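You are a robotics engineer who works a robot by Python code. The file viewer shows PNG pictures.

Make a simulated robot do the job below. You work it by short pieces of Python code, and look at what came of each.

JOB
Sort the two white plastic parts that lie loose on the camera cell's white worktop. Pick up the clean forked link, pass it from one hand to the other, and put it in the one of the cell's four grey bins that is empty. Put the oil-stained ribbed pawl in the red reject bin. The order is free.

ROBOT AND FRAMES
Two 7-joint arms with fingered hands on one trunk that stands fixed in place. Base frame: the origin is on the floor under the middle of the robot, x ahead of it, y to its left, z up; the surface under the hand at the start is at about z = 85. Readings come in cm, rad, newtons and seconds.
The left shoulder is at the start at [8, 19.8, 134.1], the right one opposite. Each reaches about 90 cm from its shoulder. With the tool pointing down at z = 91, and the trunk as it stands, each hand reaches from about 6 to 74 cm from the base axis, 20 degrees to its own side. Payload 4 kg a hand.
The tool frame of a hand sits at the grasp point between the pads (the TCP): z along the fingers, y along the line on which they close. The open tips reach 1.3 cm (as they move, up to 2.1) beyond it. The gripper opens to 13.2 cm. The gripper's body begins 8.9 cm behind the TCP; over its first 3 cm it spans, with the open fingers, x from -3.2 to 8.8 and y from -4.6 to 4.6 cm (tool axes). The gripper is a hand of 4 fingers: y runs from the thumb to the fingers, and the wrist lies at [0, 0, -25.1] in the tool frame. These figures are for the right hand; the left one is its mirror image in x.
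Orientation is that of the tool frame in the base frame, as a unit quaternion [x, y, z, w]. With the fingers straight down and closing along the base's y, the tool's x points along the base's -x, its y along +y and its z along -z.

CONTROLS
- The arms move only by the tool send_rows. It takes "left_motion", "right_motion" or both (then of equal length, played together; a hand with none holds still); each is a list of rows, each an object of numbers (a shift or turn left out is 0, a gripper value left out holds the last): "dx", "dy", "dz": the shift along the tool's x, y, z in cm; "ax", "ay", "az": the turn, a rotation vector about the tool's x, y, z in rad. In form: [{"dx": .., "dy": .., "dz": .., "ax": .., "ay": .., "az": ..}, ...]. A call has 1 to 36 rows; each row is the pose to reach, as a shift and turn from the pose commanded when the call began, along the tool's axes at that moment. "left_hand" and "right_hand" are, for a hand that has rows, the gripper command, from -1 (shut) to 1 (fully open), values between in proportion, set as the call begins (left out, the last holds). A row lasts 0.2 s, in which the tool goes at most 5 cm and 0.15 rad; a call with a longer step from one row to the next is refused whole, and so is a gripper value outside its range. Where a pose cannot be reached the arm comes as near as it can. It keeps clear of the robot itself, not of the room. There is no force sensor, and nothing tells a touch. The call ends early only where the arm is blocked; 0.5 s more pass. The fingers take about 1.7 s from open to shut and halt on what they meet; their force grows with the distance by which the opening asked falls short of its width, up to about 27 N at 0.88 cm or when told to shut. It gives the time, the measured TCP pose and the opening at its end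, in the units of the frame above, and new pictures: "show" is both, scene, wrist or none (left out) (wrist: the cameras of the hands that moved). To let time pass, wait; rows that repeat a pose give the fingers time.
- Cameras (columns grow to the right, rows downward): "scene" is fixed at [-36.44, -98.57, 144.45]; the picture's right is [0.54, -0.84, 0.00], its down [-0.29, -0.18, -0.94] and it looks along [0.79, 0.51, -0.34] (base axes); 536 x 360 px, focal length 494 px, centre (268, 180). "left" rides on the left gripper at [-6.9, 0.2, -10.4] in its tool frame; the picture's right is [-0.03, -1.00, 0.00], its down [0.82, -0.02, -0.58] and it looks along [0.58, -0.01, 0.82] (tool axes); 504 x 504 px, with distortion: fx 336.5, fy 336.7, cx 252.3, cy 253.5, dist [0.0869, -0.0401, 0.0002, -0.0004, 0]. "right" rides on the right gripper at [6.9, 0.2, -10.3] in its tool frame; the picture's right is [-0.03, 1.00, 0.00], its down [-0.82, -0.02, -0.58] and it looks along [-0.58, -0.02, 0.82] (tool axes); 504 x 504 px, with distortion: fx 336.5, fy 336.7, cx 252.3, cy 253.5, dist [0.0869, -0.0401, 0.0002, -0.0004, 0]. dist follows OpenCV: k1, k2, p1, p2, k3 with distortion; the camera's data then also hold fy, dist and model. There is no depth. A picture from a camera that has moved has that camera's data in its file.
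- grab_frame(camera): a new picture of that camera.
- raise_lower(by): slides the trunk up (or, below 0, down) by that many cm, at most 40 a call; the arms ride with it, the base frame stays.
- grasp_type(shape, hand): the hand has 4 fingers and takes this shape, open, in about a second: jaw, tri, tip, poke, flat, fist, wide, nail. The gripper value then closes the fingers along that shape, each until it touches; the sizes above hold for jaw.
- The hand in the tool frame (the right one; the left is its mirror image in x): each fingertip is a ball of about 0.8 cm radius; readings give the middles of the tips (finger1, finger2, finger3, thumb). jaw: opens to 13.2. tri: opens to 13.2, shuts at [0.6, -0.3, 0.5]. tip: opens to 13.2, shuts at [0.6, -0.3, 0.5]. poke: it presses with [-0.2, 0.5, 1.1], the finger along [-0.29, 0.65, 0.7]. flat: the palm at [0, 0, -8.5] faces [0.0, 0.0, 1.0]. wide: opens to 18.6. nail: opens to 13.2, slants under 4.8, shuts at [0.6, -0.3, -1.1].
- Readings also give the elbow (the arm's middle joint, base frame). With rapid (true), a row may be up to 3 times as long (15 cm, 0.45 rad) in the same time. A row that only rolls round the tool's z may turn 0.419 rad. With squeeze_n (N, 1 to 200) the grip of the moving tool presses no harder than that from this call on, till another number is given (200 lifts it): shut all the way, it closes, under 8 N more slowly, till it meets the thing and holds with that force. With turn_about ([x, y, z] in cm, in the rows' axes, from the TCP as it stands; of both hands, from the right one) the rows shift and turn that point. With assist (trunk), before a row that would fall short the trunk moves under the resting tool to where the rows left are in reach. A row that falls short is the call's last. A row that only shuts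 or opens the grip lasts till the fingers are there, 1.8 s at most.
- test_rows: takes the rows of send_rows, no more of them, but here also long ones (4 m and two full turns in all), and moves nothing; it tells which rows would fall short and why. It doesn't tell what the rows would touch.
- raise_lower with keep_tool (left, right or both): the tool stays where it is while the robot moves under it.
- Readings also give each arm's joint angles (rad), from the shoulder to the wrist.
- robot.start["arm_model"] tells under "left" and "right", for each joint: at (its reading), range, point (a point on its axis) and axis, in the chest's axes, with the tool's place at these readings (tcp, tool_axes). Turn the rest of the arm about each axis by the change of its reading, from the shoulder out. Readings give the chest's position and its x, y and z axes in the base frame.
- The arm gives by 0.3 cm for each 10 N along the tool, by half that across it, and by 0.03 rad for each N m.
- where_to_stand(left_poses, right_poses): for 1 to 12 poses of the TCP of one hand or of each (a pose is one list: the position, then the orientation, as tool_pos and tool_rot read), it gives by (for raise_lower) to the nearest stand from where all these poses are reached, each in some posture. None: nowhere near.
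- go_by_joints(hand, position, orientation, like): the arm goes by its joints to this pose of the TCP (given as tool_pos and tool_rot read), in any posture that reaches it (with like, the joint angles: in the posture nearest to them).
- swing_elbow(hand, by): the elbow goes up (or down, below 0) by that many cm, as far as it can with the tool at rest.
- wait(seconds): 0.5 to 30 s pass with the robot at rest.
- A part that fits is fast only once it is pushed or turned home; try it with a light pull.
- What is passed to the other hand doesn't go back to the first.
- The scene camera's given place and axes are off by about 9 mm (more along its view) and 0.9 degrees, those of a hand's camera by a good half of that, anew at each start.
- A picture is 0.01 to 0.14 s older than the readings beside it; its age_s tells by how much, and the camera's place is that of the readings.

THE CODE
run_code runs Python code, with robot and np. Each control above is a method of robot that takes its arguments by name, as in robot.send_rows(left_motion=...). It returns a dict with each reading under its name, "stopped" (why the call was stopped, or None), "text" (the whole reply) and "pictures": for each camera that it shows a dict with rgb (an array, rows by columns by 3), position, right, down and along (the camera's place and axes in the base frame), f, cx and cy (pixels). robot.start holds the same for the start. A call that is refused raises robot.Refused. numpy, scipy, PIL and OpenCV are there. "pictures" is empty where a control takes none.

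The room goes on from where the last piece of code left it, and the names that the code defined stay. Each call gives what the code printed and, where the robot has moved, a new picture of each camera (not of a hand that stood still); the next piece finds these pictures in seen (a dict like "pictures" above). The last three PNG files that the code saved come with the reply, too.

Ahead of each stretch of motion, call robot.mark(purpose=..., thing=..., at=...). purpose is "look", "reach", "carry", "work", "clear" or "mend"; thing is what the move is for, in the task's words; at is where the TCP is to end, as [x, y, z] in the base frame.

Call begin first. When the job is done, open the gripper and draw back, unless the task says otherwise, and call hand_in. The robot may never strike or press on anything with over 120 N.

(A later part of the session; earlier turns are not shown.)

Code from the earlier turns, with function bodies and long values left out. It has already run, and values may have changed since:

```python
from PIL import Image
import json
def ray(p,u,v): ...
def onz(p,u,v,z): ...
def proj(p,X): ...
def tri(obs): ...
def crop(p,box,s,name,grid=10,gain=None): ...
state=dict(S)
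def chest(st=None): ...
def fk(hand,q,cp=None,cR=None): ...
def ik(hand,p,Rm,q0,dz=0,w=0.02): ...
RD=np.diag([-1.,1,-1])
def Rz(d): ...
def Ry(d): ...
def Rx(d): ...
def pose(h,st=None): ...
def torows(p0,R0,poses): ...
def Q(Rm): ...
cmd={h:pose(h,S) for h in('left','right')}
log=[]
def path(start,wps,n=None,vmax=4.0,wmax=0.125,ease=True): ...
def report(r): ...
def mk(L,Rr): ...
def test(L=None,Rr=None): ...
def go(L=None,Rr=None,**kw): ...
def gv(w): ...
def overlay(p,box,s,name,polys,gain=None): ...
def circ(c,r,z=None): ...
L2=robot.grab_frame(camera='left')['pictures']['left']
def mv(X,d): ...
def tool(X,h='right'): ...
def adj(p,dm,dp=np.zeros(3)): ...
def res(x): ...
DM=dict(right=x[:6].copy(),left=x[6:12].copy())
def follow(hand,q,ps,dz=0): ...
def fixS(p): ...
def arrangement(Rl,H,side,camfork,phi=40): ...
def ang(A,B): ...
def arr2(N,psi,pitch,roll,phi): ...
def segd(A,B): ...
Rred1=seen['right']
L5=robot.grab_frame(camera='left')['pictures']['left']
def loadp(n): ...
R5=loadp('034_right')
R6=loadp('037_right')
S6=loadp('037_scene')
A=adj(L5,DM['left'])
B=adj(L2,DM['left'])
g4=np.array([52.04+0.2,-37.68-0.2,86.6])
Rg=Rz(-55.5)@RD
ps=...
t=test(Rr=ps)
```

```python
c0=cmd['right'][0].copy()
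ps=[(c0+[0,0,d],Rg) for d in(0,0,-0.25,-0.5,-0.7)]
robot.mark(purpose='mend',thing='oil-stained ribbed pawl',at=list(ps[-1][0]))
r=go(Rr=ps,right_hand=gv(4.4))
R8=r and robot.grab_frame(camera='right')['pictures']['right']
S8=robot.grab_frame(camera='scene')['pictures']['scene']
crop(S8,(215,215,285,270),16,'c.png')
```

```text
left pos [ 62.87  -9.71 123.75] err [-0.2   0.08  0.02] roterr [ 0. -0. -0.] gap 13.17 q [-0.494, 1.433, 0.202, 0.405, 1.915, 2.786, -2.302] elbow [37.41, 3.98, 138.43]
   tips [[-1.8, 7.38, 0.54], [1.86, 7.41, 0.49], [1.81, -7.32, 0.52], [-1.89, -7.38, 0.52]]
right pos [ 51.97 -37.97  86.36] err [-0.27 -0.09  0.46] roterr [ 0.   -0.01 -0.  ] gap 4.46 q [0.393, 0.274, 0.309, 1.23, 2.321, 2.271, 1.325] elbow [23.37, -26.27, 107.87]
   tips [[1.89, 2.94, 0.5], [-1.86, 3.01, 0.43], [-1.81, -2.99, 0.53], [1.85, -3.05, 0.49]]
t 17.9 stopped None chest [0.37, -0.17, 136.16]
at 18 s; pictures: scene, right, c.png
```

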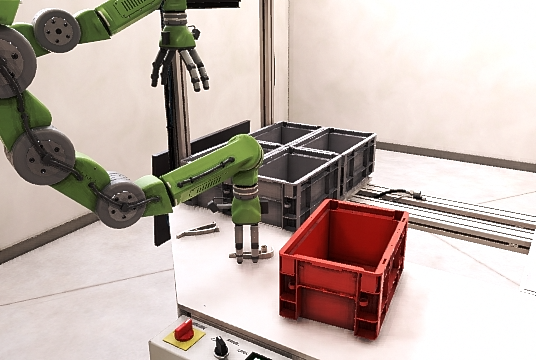

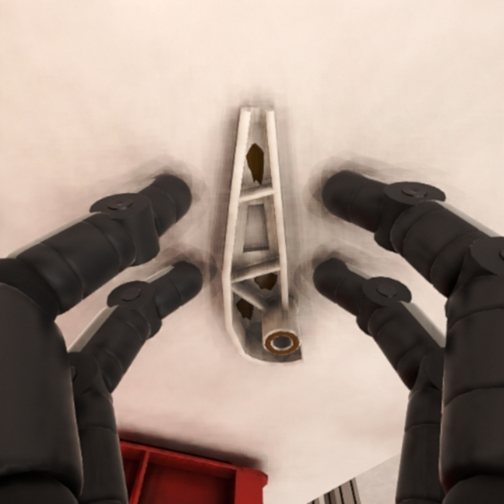

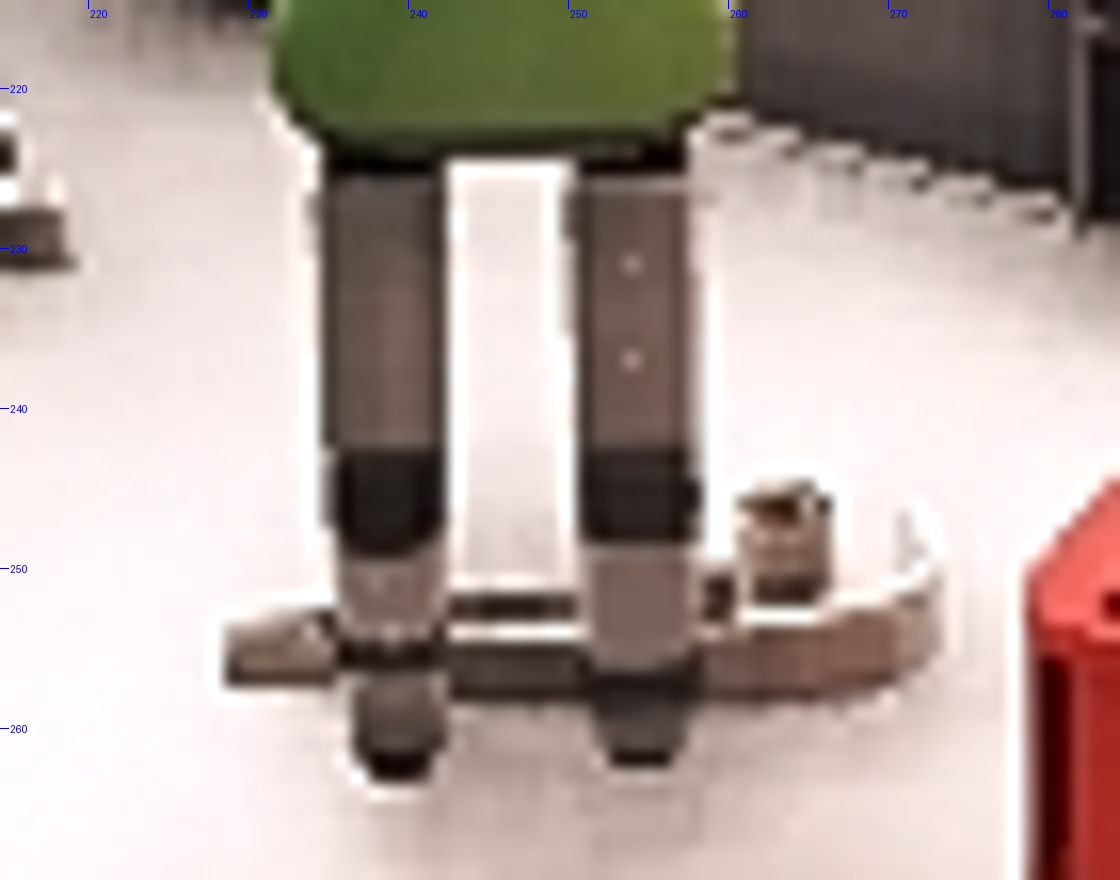

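```python
c0=cmd['right'][0].copy()
up=np.array([c0[0]+0.57*1.8,c0[1]-0.82*1.8,90.2])
ps=[(c0+[0,0,1.2],Rg),((c0+up)/2+[0,0,1.0],Rg),(up,Rg)]
robot.mark(purpose='mend',thing='oil-stained ribbed pawl',at=list(up))
r=go(Rr=ps)
r=robot.grasp_type(shape='nail',hand='right');state.update({k:v for k,v in r.items() if k!='pictures'});report(r);print(r['text'])
```

```text
left pos [ 62.97  -9.72 123.78] err [-0.1   0.07  0.05] roterr [ 0. -0. -0.] gap 13.17 q [-0.494, 1.431, 0.208, 0.405, 1.913, 2.787, -2.304] elbow [37.41, 3.98, 138.43]
   tips [[-1.8, 7.38, 0.54], [1.86, 7.41, 0.49], [1.81, -7.32, 0.52], [-1.89, -7.38, 0.52]]
right pos [ 53.04 -39.3   90.39] err [-0.23  0.06  0.19] roterr [ 0. -0. -0.] gap 4.45 q [0.412, 0.305, 0.389, 1.197, 2.218, 2.421, 1.201] elbow [24.85, -27.33, 109.31]
   tips [[1.89, 2.94, 0.5], [-1.86, 3.01, 0.43], [-1.81, -2.99, 0.53], [1.85, -3.05, 0.49]]
t 18.9 stopped None chest [0.46, -0.13, 136.1]
left pos [ 62.98  -9.71 123.8 ] err [-0.09  0.08  0.07] roterr [ 0. -0. -0.] gap 13.17 q [-0.494, 1.431, 0.208, 0.403, 1.913, 2.789, -2.304] elbow [37.41, 3.98, 138.43]
   tips [[-1.8, 7.38, 0.54], [1.86, 7.41, 0.49], [1.81, -7.32, 0.52], [-1.89, -7.38, 0.52]]
right pos [ 53.05 -39.27  90.38] err [-0.22  0.09  0.18] roterr [0. 0. 0.] gap 12.41 q [0.412, 0.305, 0.389, 1.199, 2.218, 2.421, 1.201] elbow [24.85, -27.33, 109.31]
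   tips [[1.8, 7.26, 0.49], [-1.8, 7.28, 0.51], [-1.81, -7.33, 0.46], [1.86, -7.29, 0.51]]
t 19.8 stopped None chest [0.46, -0.12, 136.1]
time: 19.8
left_tool_pos: [62.98, -9.71, 123.8]
left_tool_rot: [0.001, 1.0, 0.001, -0.001]
left_finger_gap: 13.17
left_shape: jaw
left_fingertips: [[-1.8, 7.38, 0.54], [1.86, 7.41, 0.49], [1.81, -7.32, 0.52], [-1.89, -7.38, 0.52]]
left_joint angles: [-0.494, 1.431, 0.208, 0.403, 1.913, 2.789, -2.304]
left_elbow: [37.41, 3.98, 138.43]
right_tool_pos: [53.05, -39.27, 90.38]
right_tool_rot: [0.465, 0.885, 0.001, -0.001]
right_finger_gap: 12.41
right_shape: nail
right_fingertips: [[1.8, 7.26, 0.49], [-1.8, 7.28, 0.51], [-1.81, -7.33, 0.46], [1.86, -7.29, 0.51]]
right_joint angles: [0.412, 0.305, 0.389, 1.199, 2.218, 2.421, 1.201]
right_elbow: [24.85, -27.33, 109.31]
trunk travel left (down, up): [-77.1, 6.9]
chest position: [0.46, -0.12, 136.1]
chest axes: [[1.0, 0.0, -0.0033], [0.0, 1.0, 0.0016], [0.0033, -0.0016, 1.0]]
at 20 s; pictures: scene, right
```

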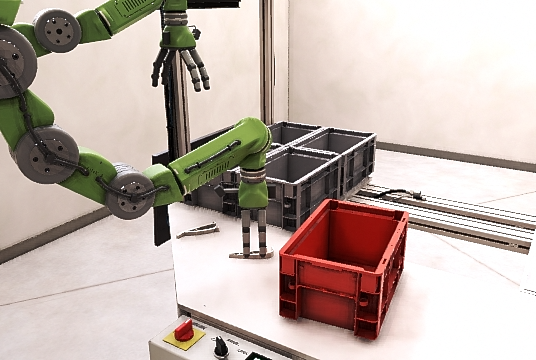

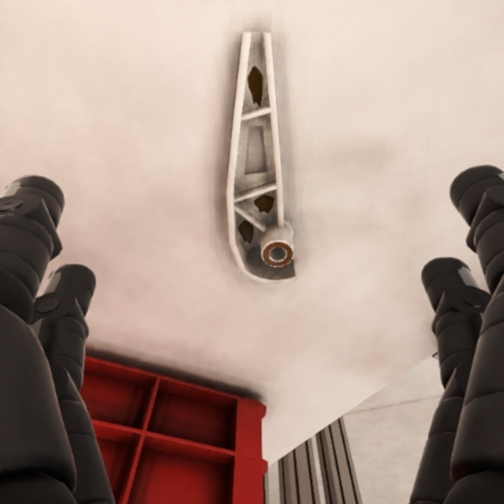

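```python
R9=seen['right']
c0=cmd['right'][0].copy()
ps=[(c0+[0,0,d],Rg) for d in(-0.2,-0.4,-0.7,-1.0,-1.2,-1.3)]
robot.mark(purpose='mend',thing='oil-stained ribbed pawl',at=list(ps[-1][0]))
r=go(Rr=ps,right_hand=-0.39)
```

```text
left pos [ 62.97  -9.71 123.79] err [-0.1   0.08  0.06] roterr [ 0. -0. -0.] gap 13.17 q [-0.494, 1.431, 0.206, 0.405, 1.913, 2.787, -2.304] elbow [37.41, 3.98, 138.43]
   tips [[-1.8, 7.38, 0.54], [1.86, 7.41, 0.49], [1.81, -7.32, 0.52], [-1.89, -7.38, 0.52]]
right pos [ 53.   -39.37  89.02] err [-0.27 -0.01  0.12] roterr [0. 0. 0.] gap 5.26 q [0.41, 0.312, 0.353, 1.196, 2.26, 2.361, 1.246] elbow [25.11, -27.12, 109.19]
   tips [[1.8, 3.14, -1.13], [-1.79, 2.96, -1.11], [-1.8, -2.96, -1.13], [1.91, -3.68, -0.35]]
t 21.5 stopped None chest [0.45, -0.11, 136.1]
at 22 s; pictures: scene, right
```

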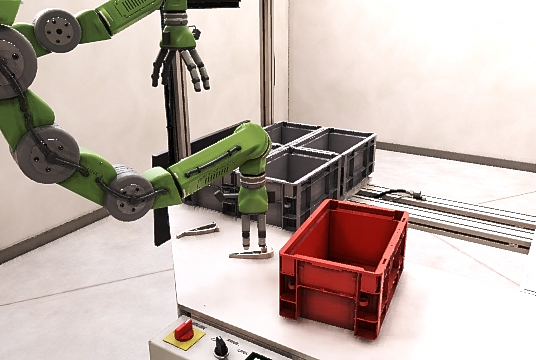

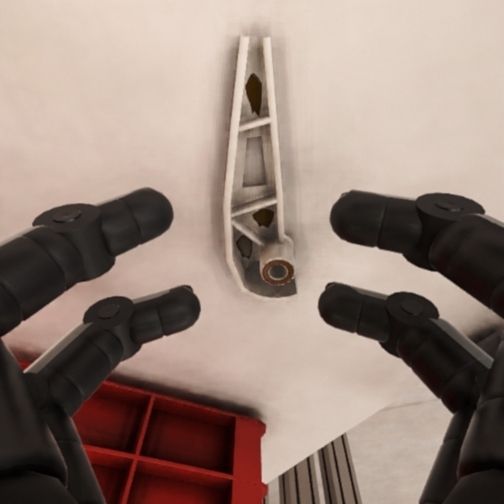

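```python
g=robot.grab_frame(camera='right');print(g['text'])
R10=g['pictures']['right']
print(robot.test_rows(right_motion=[dict(dz=0.0)])['text'])
crop(R10,(0,130,504,380),3,'a.png',gain=(0,130))
crop(robot.grab_frame(camera='scene')['pictures']['scene'],(215,205,295,270),14,'c.png')
```

```text
taken
every row is in reach
right fingertips at the last pose, as now bent (base frame): [[53.9, -36.5, 90.3], [56.0, -39.4, 90.3], [52.2, -42.1, 90.3], [49.6, -39.4, 89.7]]
at 22 s; pictures: scene, right, a.png, c.png
```

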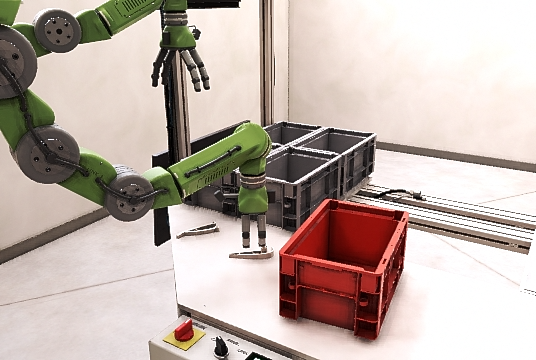

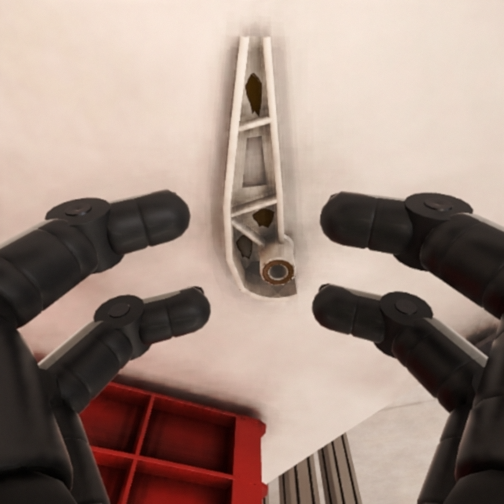

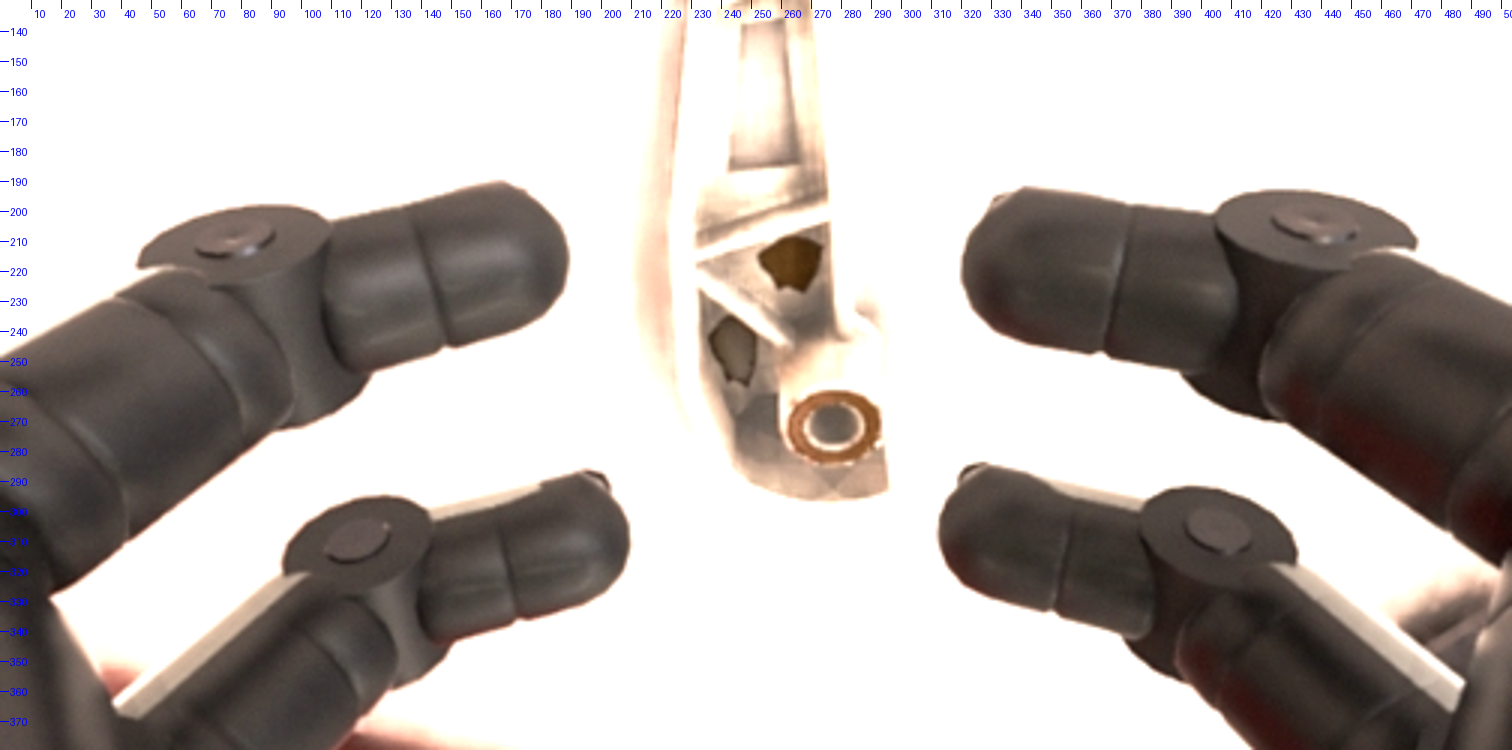

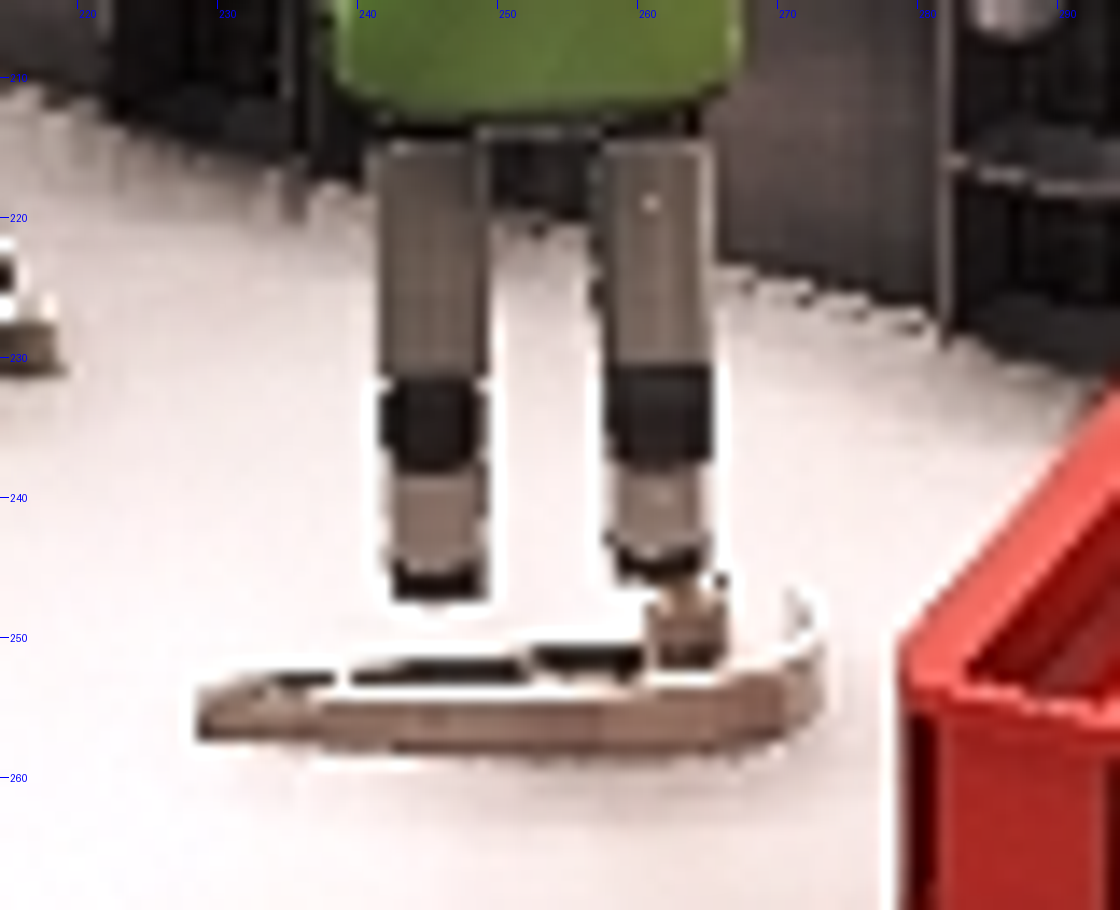

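```python
g5=np.array([52.35,-38.04,84.85]);c0=cmd['right'][0].copy()
ps=[(np.r_[c0[:2]+(g5[:2]-c0[:2])*f,z],Rg) for f,z in((0.35,88.6),(0.8,88.0),(1,87.1),(1,86.2),(1,85.5),(1,85.1),(1,84.85))]
robot.mark(purpose='mend',thing='oil-stained ribbed pawl',at=list(g5))
r=go(Rr=ps)
```

```text
left pos [ 62.97  -9.71 123.78] err [-0.1   0.08  0.05] roterr [ 0. -0. -0.] gap 13.17 q [-0.494, 1.431, 0.206, 0.405, 1.913, 2.787, -2.304] elbow [37.41, 3.98, 138.43]
   tips [[-1.8, 7.38, 0.54], [1.86, 7.41, 0.49], [1.81, -7.32, 0.52], [-1.89, -7.38, 0.52]]
right pos [ 51.95 -37.93  84.98] err [-0.4   0.11  0.13] roterr [0. 0. 0.] gap 3.98 q [0.393, 0.284, 0.272, 1.215, 2.358, 2.213, 1.361] elbow [23.38, -26.14, 107.51]
   tips [[1.86, 2.81, -1.04], [-1.72, 2.77, -1.12], [-1.87, -2.81, -1.04], [1.86, -2.82, -1.01]]
t 23.6 stopped None chest [0.45, -0.11, 136.1]
at 24 s; pictures: scene, right
```

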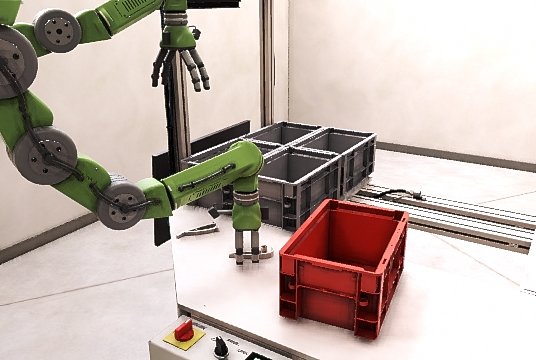

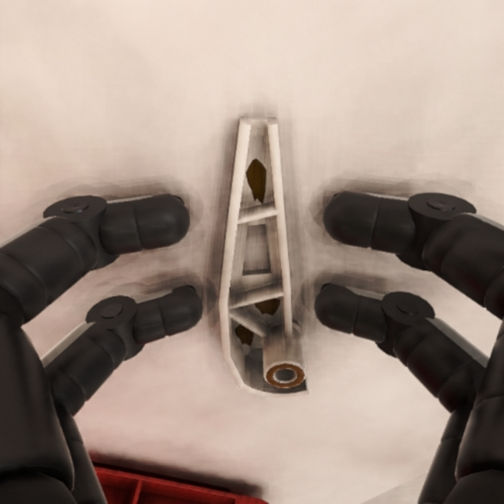

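```python
g5=cmd['right'][0]+[0,0,-0.25]
robot.mark(purpose='mend',thing='oil-stained ribbed pawl',at=list(g5))
r=go(Rr=[(g5,Rg)])
r=go(Rr=[cmd['right']],right_hand=-1,squeeze_n=6)
```

```text
left pos [ 62.95  -9.7  123.8 ] err [-0.12  0.09  0.07] roterr [ 0. -0. -0.] gap 13.17 q [-0.494, 1.431, 0.206, 0.405, 1.913, 2.787, -2.304] elbow [37.41, 3.98, 138.43]
   tips [[-1.8, 7.38, 0.54], [1.86, 7.41, 0.49], [1.81, -7.32, 0.52], [-1.89, -7.38, 0.52]]
right pos [ 52.13 -37.97  84.69] err [-0.22  0.07  0.09] roterr [0. 0. 0.] gap 3.98 q [0.393, 0.288, 0.267, 1.211, 2.365, 2.203, 1.367] elbow [23.38, -26.14, 107.51]
   tips [[1.86, 2.81, -1.04], [-1.72, 2.77, -1.12], [-1.87, -2.81, -1.04], [1.86, -2.82, -1.01]]
t 24.0 stopped None chest [0.43, -0.1, 136.1]
left pos [ 62.96  -9.7  123.79] err [-0.11  0.09  0.06] roterr [ 0. -0. -0.] gap 13.17 q [-0.494, 1.431, 0.204, 0.405, 1.915, 2.787, -2.304] elbow [37.41, 3.98, 138.43]
   tips [[-1.8, 7.38, 0.54], [1.86, 7.41, 0.49], [1.81, -7.32, 0.52], [-1.89, -7.38, 0.52]]
right pos [ 52.14 -37.96  84.7 ] err [-0.21  0.08  0.1 ] roterr [ 0. -0.  0.] gap 3.01 q [0.393, 0.288, 0.267, 1.211, 2.365, 2.203, 1.368] elbow [23.38, -26.14, 107.51]
   tips [[1.71, 2.09, -1.1], [-1.83, 2.27, -1.17], [-1.77, -2.08, -1.13], [1.9, -2.21, -1.12]]
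t 24.7 stopped None chest [0.44, -0.09, 136.1]
at 25 s; pictures: scene, right
```

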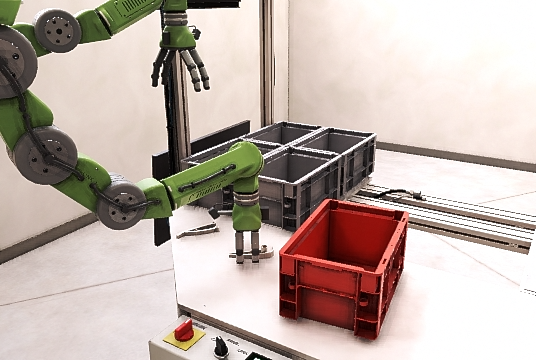

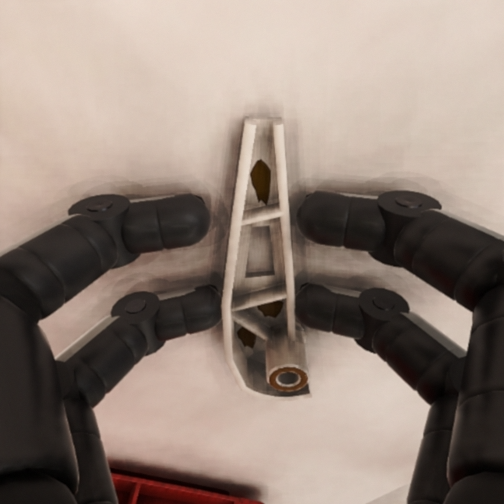

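```python
def upd(r):
    state.update({k:v for k,v in r.items() if k!='pictures'});log.append(r);report(r)
r=robot.wait(seconds=1.0);upd(r)
R11=robot.grab_frame(camera='right')['pictures']['right']
crop(R11,(130,105,390,405),4,'a.png',gain=(0,200))
```

```text
left pos [ 62.98  -9.71 123.8 ] err [-0.09  0.08  0.07] roterr [ 0. -0. -0.] gap 13.17 q [-0.494, 1.431, 0.206, 0.405, 1.913, 2.787, -2.304] elbow [37.41, 3.98, 138.43]
   tips [[-1.8, 7.38, 0.54], [1.86, 7.41, 0.49], [1.81, -7.32, 0.52], [-1.89, -7.38, 0.52]]
right pos [ 51.99 -37.92  84.6 ] err [-0.36  0.12  0.  ] roterr [0. 0. 0.] gap 1.95 q [0.393, 0.288, 0.267, 1.211, 2.365, 2.201, 1.368] elbow [23.53, -26.02, 107.23]
   tips [[1.86, 1.31, -1.08], [-1.72, 1.82, -1.07], [-1.83, -1.88, -1.1], [1.89, -1.67, -1.22]]
t 25.8 stopped None chest [0.45, -0.11, 136.1]
at 26 s; pictures: scene, right, a.png
```

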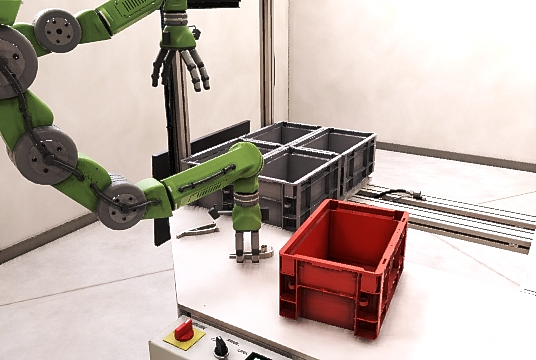

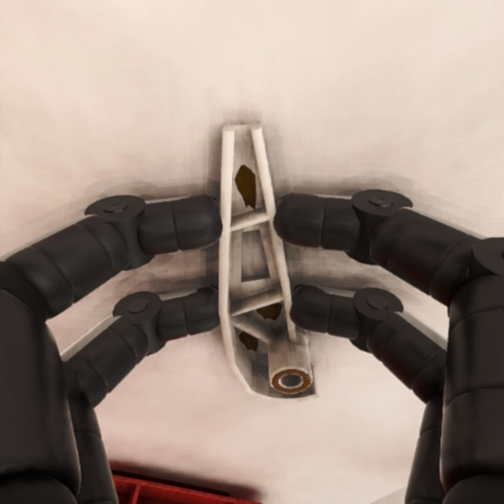

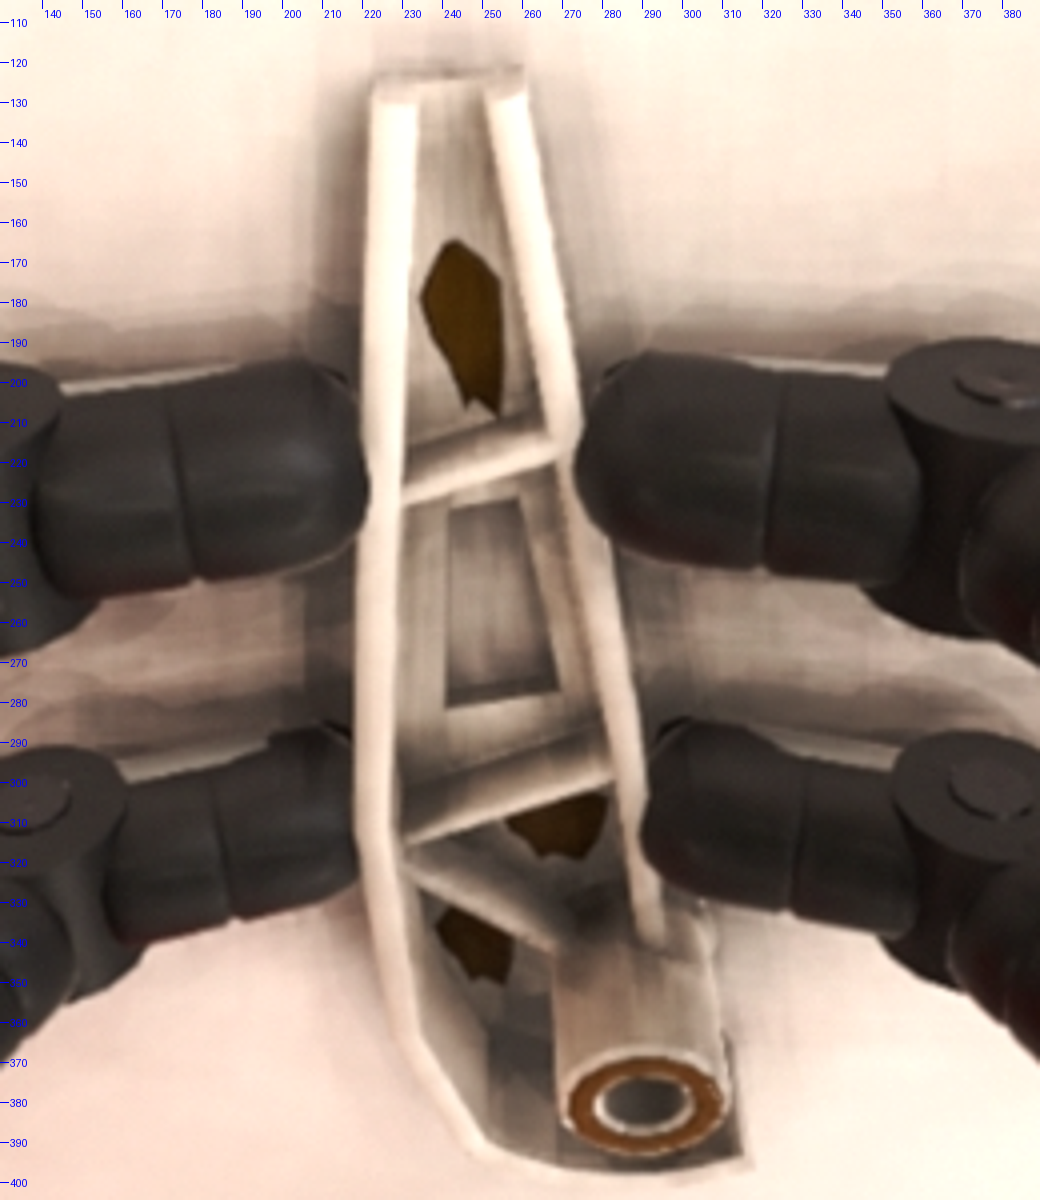

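```python
c0=cmd['right'][0].copy()
ps=[(c0+[0,0,d],Rg) for d in(0.5,1.3,2.1,2.9,3.7,4.4)]
robot.mark(purpose='carry',thing='oil-stained ribbed pawl',at=[51.0,-64.3,86.0])
r=go(Rr=ps)
crop(robot.grab_frame(camera='scene')['pictures']['scene'],(215,195,295,270),12,'c.png')
```

```text
left pos [ 62.95  -9.71 123.8 ] err [-0.12  0.08  0.07] roterr [ 0. -0. -0.] gap 13.17 q [-0.494, 1.431, 0.206, 0.405, 1.913, 2.787, -2.304] elbow [37.41, 3.98, 138.43]
   tips [[-1.8, 7.38, 0.54], [1.86, 7.41, 0.49], [1.81, -7.32, 0.52], [-1.89, -7.38, 0.52]]
right pos [ 51.97 -37.92  89.08] err [-0.38  0.12  0.08] roterr [ 0.  0. -0.] gap 1.9 q [0.393, 0.251, 0.382, 1.25, 2.231, 2.402, 1.236] elbow [23.55, -26.65, 108.46]
   tips [[1.86, 1.31, -1.08], [-1.72, 1.82, -1.07], [-1.83, -1.88, -1.1], [1.95, -1.67, -1.1]]
t 27.5 stopped None chest [0.43, -0.11, 136.1]
at 27 s; pictures: scene, right, c.png
```

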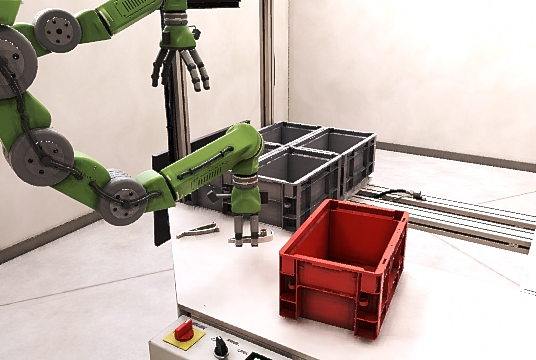

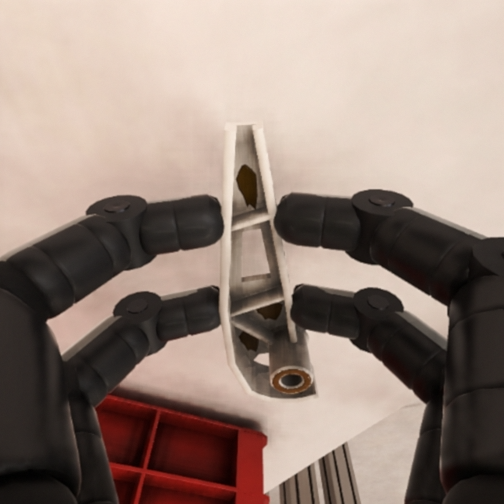

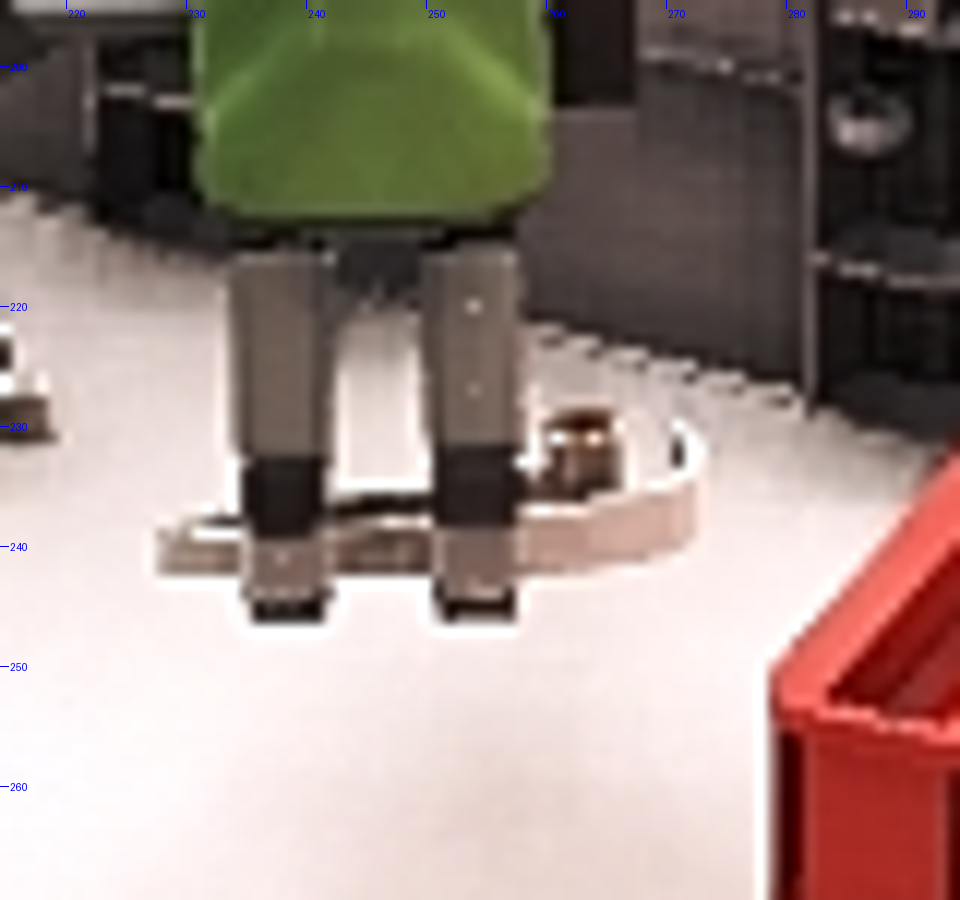

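```python
def ontoolx(p,st,u,v,x,h='right'):
    pp,Rm=pose(h,st);o,d=ray(adj(p,DM[h]),u,v);o=Rm.T@(o-pp);d=Rm.T@d;return o+d*(x-o[0])/d[0]
R12=seen['right']
print('nail 1.9: DIP',ontoolx(R12,state,379,199,2.7),'PIP',ontoolx(R12,state,503,252,2.85))
stR=[l for l in log if abs(l['time']-11.1)<.01][0]
print('jaw shut: DIP',ontoolx(Rred1,stR,331,189,2.7),'PIP',ontoolx(Rred1,stR,428,245,2.85))
st=[l for l in log if abs(l['time']-21.5)<.01][0]
print('nail 4.2: DIP',ontoolx(R10,st,438,205,2.7))
A=adj(Rred1,DM['right']);Rb=Rz(8.5);c=np.array([51,-64.3,0])
for n,(u,v,z) in dict(fl0=(122,5,85.4),fl1=(157,195,85.4),fr0=(374,5,85.4),fr1=(346,185,85.4),far=(255,250,85.4),rimL=(42,275,99.8),rimR=(443,230,99.8),rimFar=(260,400,99.8)).items():
    print(n,(onz(A,u,v,z)-c)@Rb)
crop(Rred1,(0,0,504,504),2,'a.png',grid=20)
```

```text
nail 1.9: DIP [ 2.7   3.58 -1.37] PIP [ 2.85  5.18 -4.27]
jaw shut: DIP [ 2.7   2.51 -0.56] PIP [ 2.85  3.98 -3.97]
nail 4.2: DIP [ 2.7   5.   -2.04]
fl0 [-7.7  -8.22 85.4 ]
fl1 [ 5.53 -8.61 85.4 ]
fr0 [-7.32  8.04 85.4 ]
fr1 [ 5.    8.06 85.4 ]
far [11.68 -0.02 85.4 ]
rimL [  2.98 -10.43  99.8 ]
rimR [ 0.89  8.53 99.8 ]
rimFar [14.16  0.13 99.8 ]
at 27 s; pictures: a.png
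```

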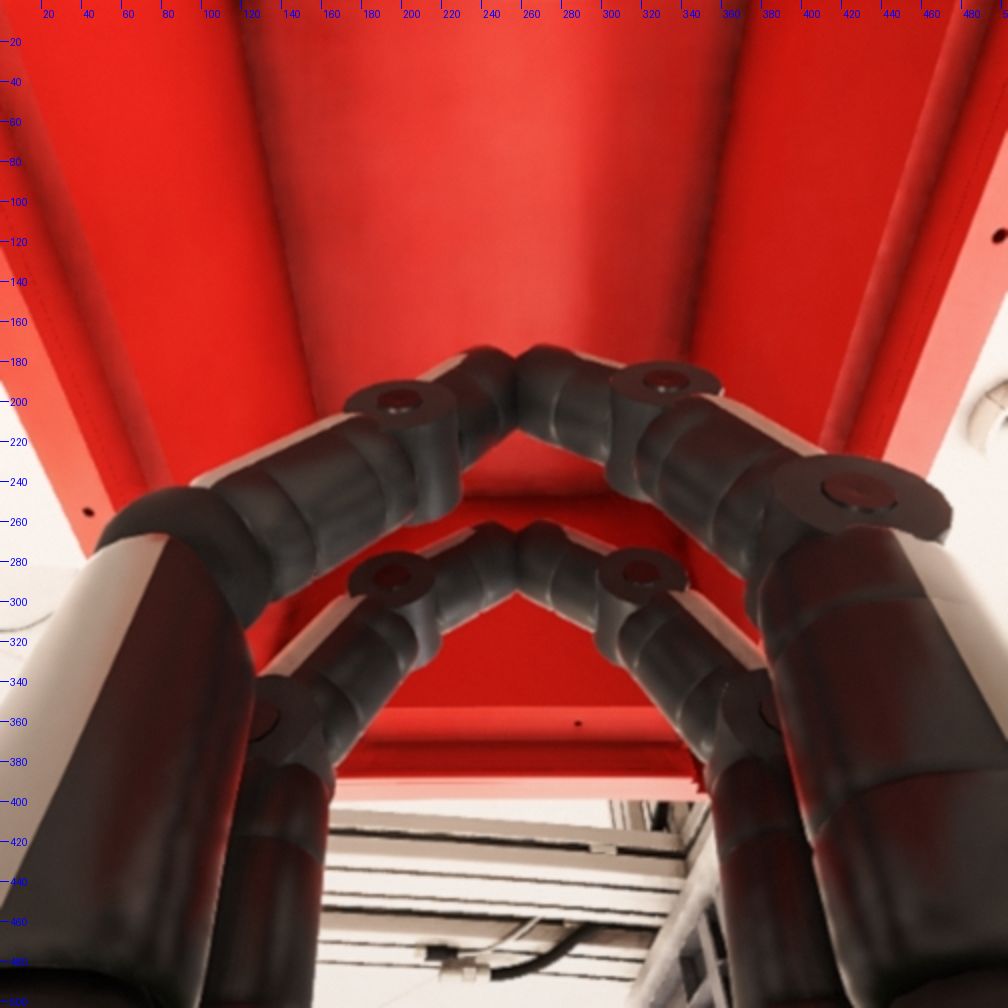

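```python
c0=cmd['right'][0].copy()
over=(np.array([51.15,-64.45,99.0]),Rz(8.5)@RD)
ps=path(cmd['right'],[(c0+[0,-1.5,9],Rz(-48)@RD),(np.array([51.9,-46,103.5]),Rz(-28)@RD),(np.array([51.4,-58,104.3]),Rz(-1)@RD),(np.array([51.15,-64.0,102.3]),Rz(8.5)@RD),over],vmax=2.6,wmax=0.09);print(len(ps))
t=test(Rr=ps)
if t.startswith('every'):
    robot.mark(purpose='carry',thing='oil-stained ribbed pawl',at=[51.15,-64.45,85.8])
    r=go(Rr=ps)
```

```text
18
every row is in reach
right fingertips at the last pose, as now bent (base frame): [[48.9, -63.4, 100.2], [52.3, -62.3, 100.2], [52.9, -66.1, 100.2], [49.2, -66.4, 100.2]]
left pos [ 63.02  -9.74 123.79] err [-0.05  0.05  0.06] roterr [ 0. -0. -0.] gap 13.17 q [-0.492, 1.428, 0.213, 0.403, 1.913, 2.789, -2.307] elbow [37.11, 3.97, 138.53]
   tips [[-1.8, 7.38, 0.54], [1.86, 7.41, 0.49], [1.81, -7.32, 0.52], [-1.89, -7.38, 0.52]]
right pos [ 50.85 -64.3   99.21] err [-0.3   0.15  0.21] roterr [-0.    0.01 -0.  ] gap 1.88 q [0.805, 0.949, 0.264, 0.501, 2.409, 2.117, -0.106] elbow [29.21, -41.63, 124.0]
   tips [[1.86, 1.31, -1.08], [-1.72, 1.82, -1.07], [-1.83, -1.88, -1.1], [1.95, -1.67, -1.1]]
t 32.1 stopped None chest [0.47, -0.25, 136.08]
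at 32 s; pictures: scene, right
```

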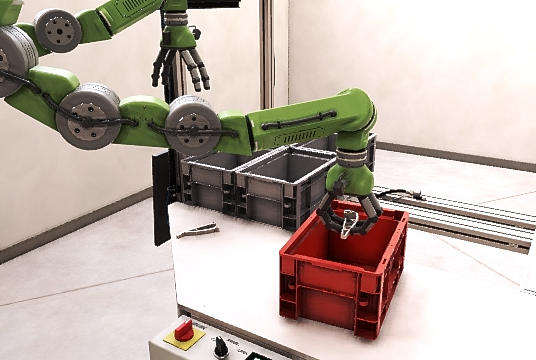

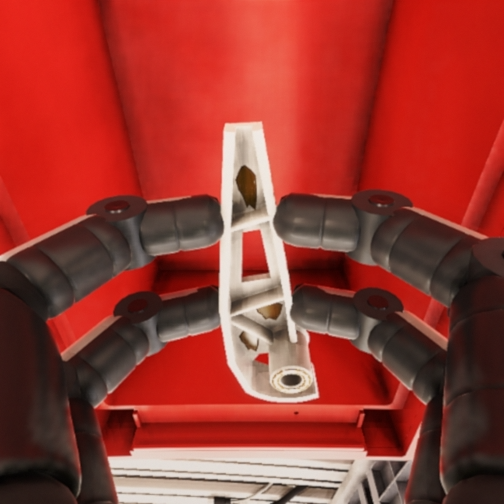

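```python
robot.mark(purpose='carry',thing='oil-stained ribbed pawl',at=[51.15,-64.45,86.0])
r=robot.raise_lower(by=-13.0)
for h in cmd: cmd[h]=(cmd[h][0]+[0,0,-13.0],cmd[h][1])
upd(r);print(r['text'])
```

```text
left pos [ 62.85  -9.74 110.8 ] err [-0.22  0.05  0.07] roterr [ 0. -0. -0.] gap 13.17 q [-0.492, 1.422, 0.213, 0.41, 1.904, 2.798, -2.314] elbow [37.21, 4.14, 125.49]
   tips [[-1.8, 7.38, 0.54], [1.86, 7.41, 0.49], [1.81, -7.32, 0.52], [-1.89, -7.38, 0.52]]
right pos [ 50.88 -64.37  86.33] err [-0.27  0.08  0.33] roterr [ 0. -0. -0.] gap 1.88 q [0.808, 0.958, 0.239, 0.52, 2.416, 2.121, -0.112] elbow [28.93, -42.12, 110.99]
   tips [[1.86, 1.31, -1.08], [-1.72, 1.82, -1.07], [-1.83, -1.88, -1.1], [1.95, -1.67, -1.1]]
t 34.2 stopped None chest [0.36, -0.23, 123.28]
time: 34.2
left_tool_pos: [62.85, -9.74, 110.8]
left_tool_rot: [0.001, 1.0, 0.001, -0.001]
left_finger_gap: 13.17
left_shape: jaw
left_fingertips: [[-1.8, 7.38, 0.54], [1.86, 7.41, 0.49], [1.81, -7.32, 0.52], [-1.89, -7.38, 0.52]]
left_joint angles: [-0.492, 1.422, 0.213, 0.41, 1.904, 2.798, -2.314]
left_elbow: [37.21, 4.14, 125.49]
right_tool_pos: [50.88, -64.37, 86.33]
right_tool_rot: [-0.072, 0.997, 0.001, 0.001]
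right_finger_gap: 1.88
right_shape: nail
right_fingertips: [[1.86, 1.31, -1.08], [-1.72, 1.82, -1.07], [-1.83, -1.88, -1.1], [1.95, -1.67, -1.1]]
right_joint angles: [0.808, 0.958, 0.239, 0.52, 2.416, 2.121, -0.112]
right_elbow: [28.93, -42.12, 110.99]
trunk travel left (down, up): [-64.1, 19.9]
chest position: [0.36, -0.23, 123.28]
chest axes: [[1.0, 0.0, -0.0032], [0.0, 1.0, 0.0025], [0.0032, -0.0025, 1.0]]
at 34 s; pictures: scene, right, left
```

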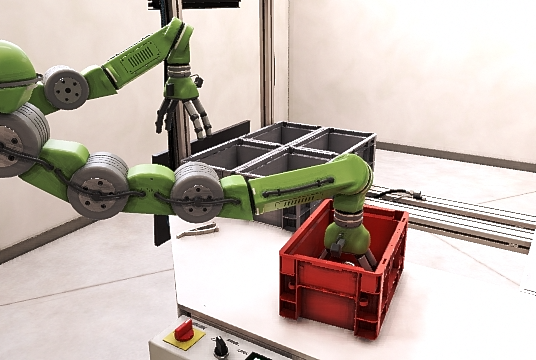

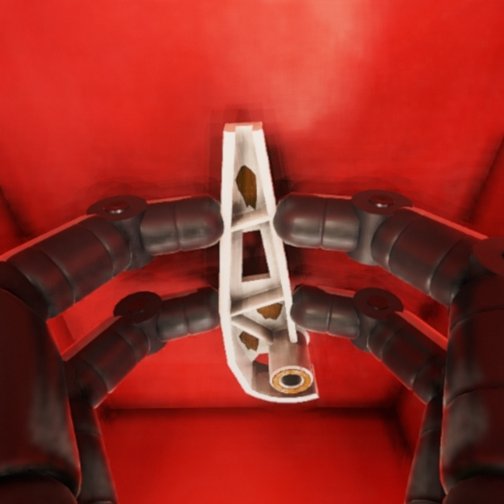

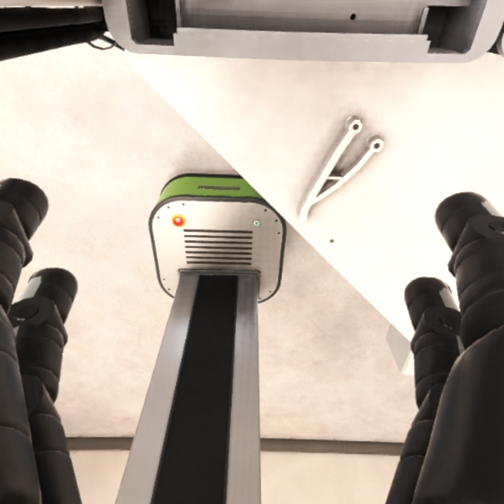

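```python
L7=seen['left']
c0,Rr0=cmd['right']
robot.mark(purpose='carry',thing='oil-stained ribbed pawl',at=list(c0+[0,0,-0.7]))
r=go(Rr=[(c0+[0,0,-0.4],Rr0),(c0+[0,0,-0.7],Rr0)])
robot.mark(purpose='clear',thing='oil-stained ribbed pawl',at=list(cmd['right'][0]))
r=go(Rr=[cmd['right']],right_hand=-0.42)
crop(L7,(285,100,400,235),9,'a.png')
```

```text
left pos [ 62.88  -9.74 110.75] err [-0.19  0.05  0.02] roterr [ 0. -0. -0.] gap 13.17 q [-0.492, 1.421, 0.213, 0.412, 1.906, 2.798, -2.314] elbow [37.31, 4.07, 125.14]
   tips [[-1.8, 7.38, 0.54], [1.86, 7.41, 0.49], [1.81, -7.32, 0.52], [-1.89, -7.38, 0.52]]
right pos [ 50.82 -64.35  85.43] err [-0.33  0.1   0.13] roterr [ 0. -0. -0.] gap 1.88 q [0.808, 0.963, 0.216, 0.518, 2.431, 2.093, -0.094] elbow [29.15, -41.96, 110.75]
   tips [[1.86, 1.31, -1.08], [-1.72, 1.82, -1.07], [-1.83, -1.88, -1.1], [1.95, -1.67, -1.1]]
t 34.9 stopped None chest [0.38, -0.24, 123.28]
left pos [ 62.97  -9.77 110.82] err [-0.1   0.02  0.09] roterr [ 0. -0. -0.] gap 13.17 q [-0.492, 1.421, 0.213, 0.412, 1.906, 2.798, -2.314] elbow [37.31, 4.07, 125.14]
   tips [[-1.8, 7.38, 0.54], [1.86, 7.41, 0.49], [1.81, -7.32, 0.52], [-1.89, -7.38, 0.52]]
right pos [ 50.81 -64.36  85.43] err [-0.34  0.09  0.13] roterr [ 0. -0. -0.] gap 3.66 q [0.808, 0.962, 0.216, 0.518, 2.431, 2.093, -0.094] elbow [29.15, -41.96, 110.75]
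   tips [[1.81, 2.7, -1.07], [-1.79, 2.69, -1.14], [-1.83, -2.72, -1.14], [1.91, -2.67, -1.11]]
t 36.3 stopped None chest [0.37, -0.23, 123.28]
at 36 s; pictures: scene, right, a.png
```

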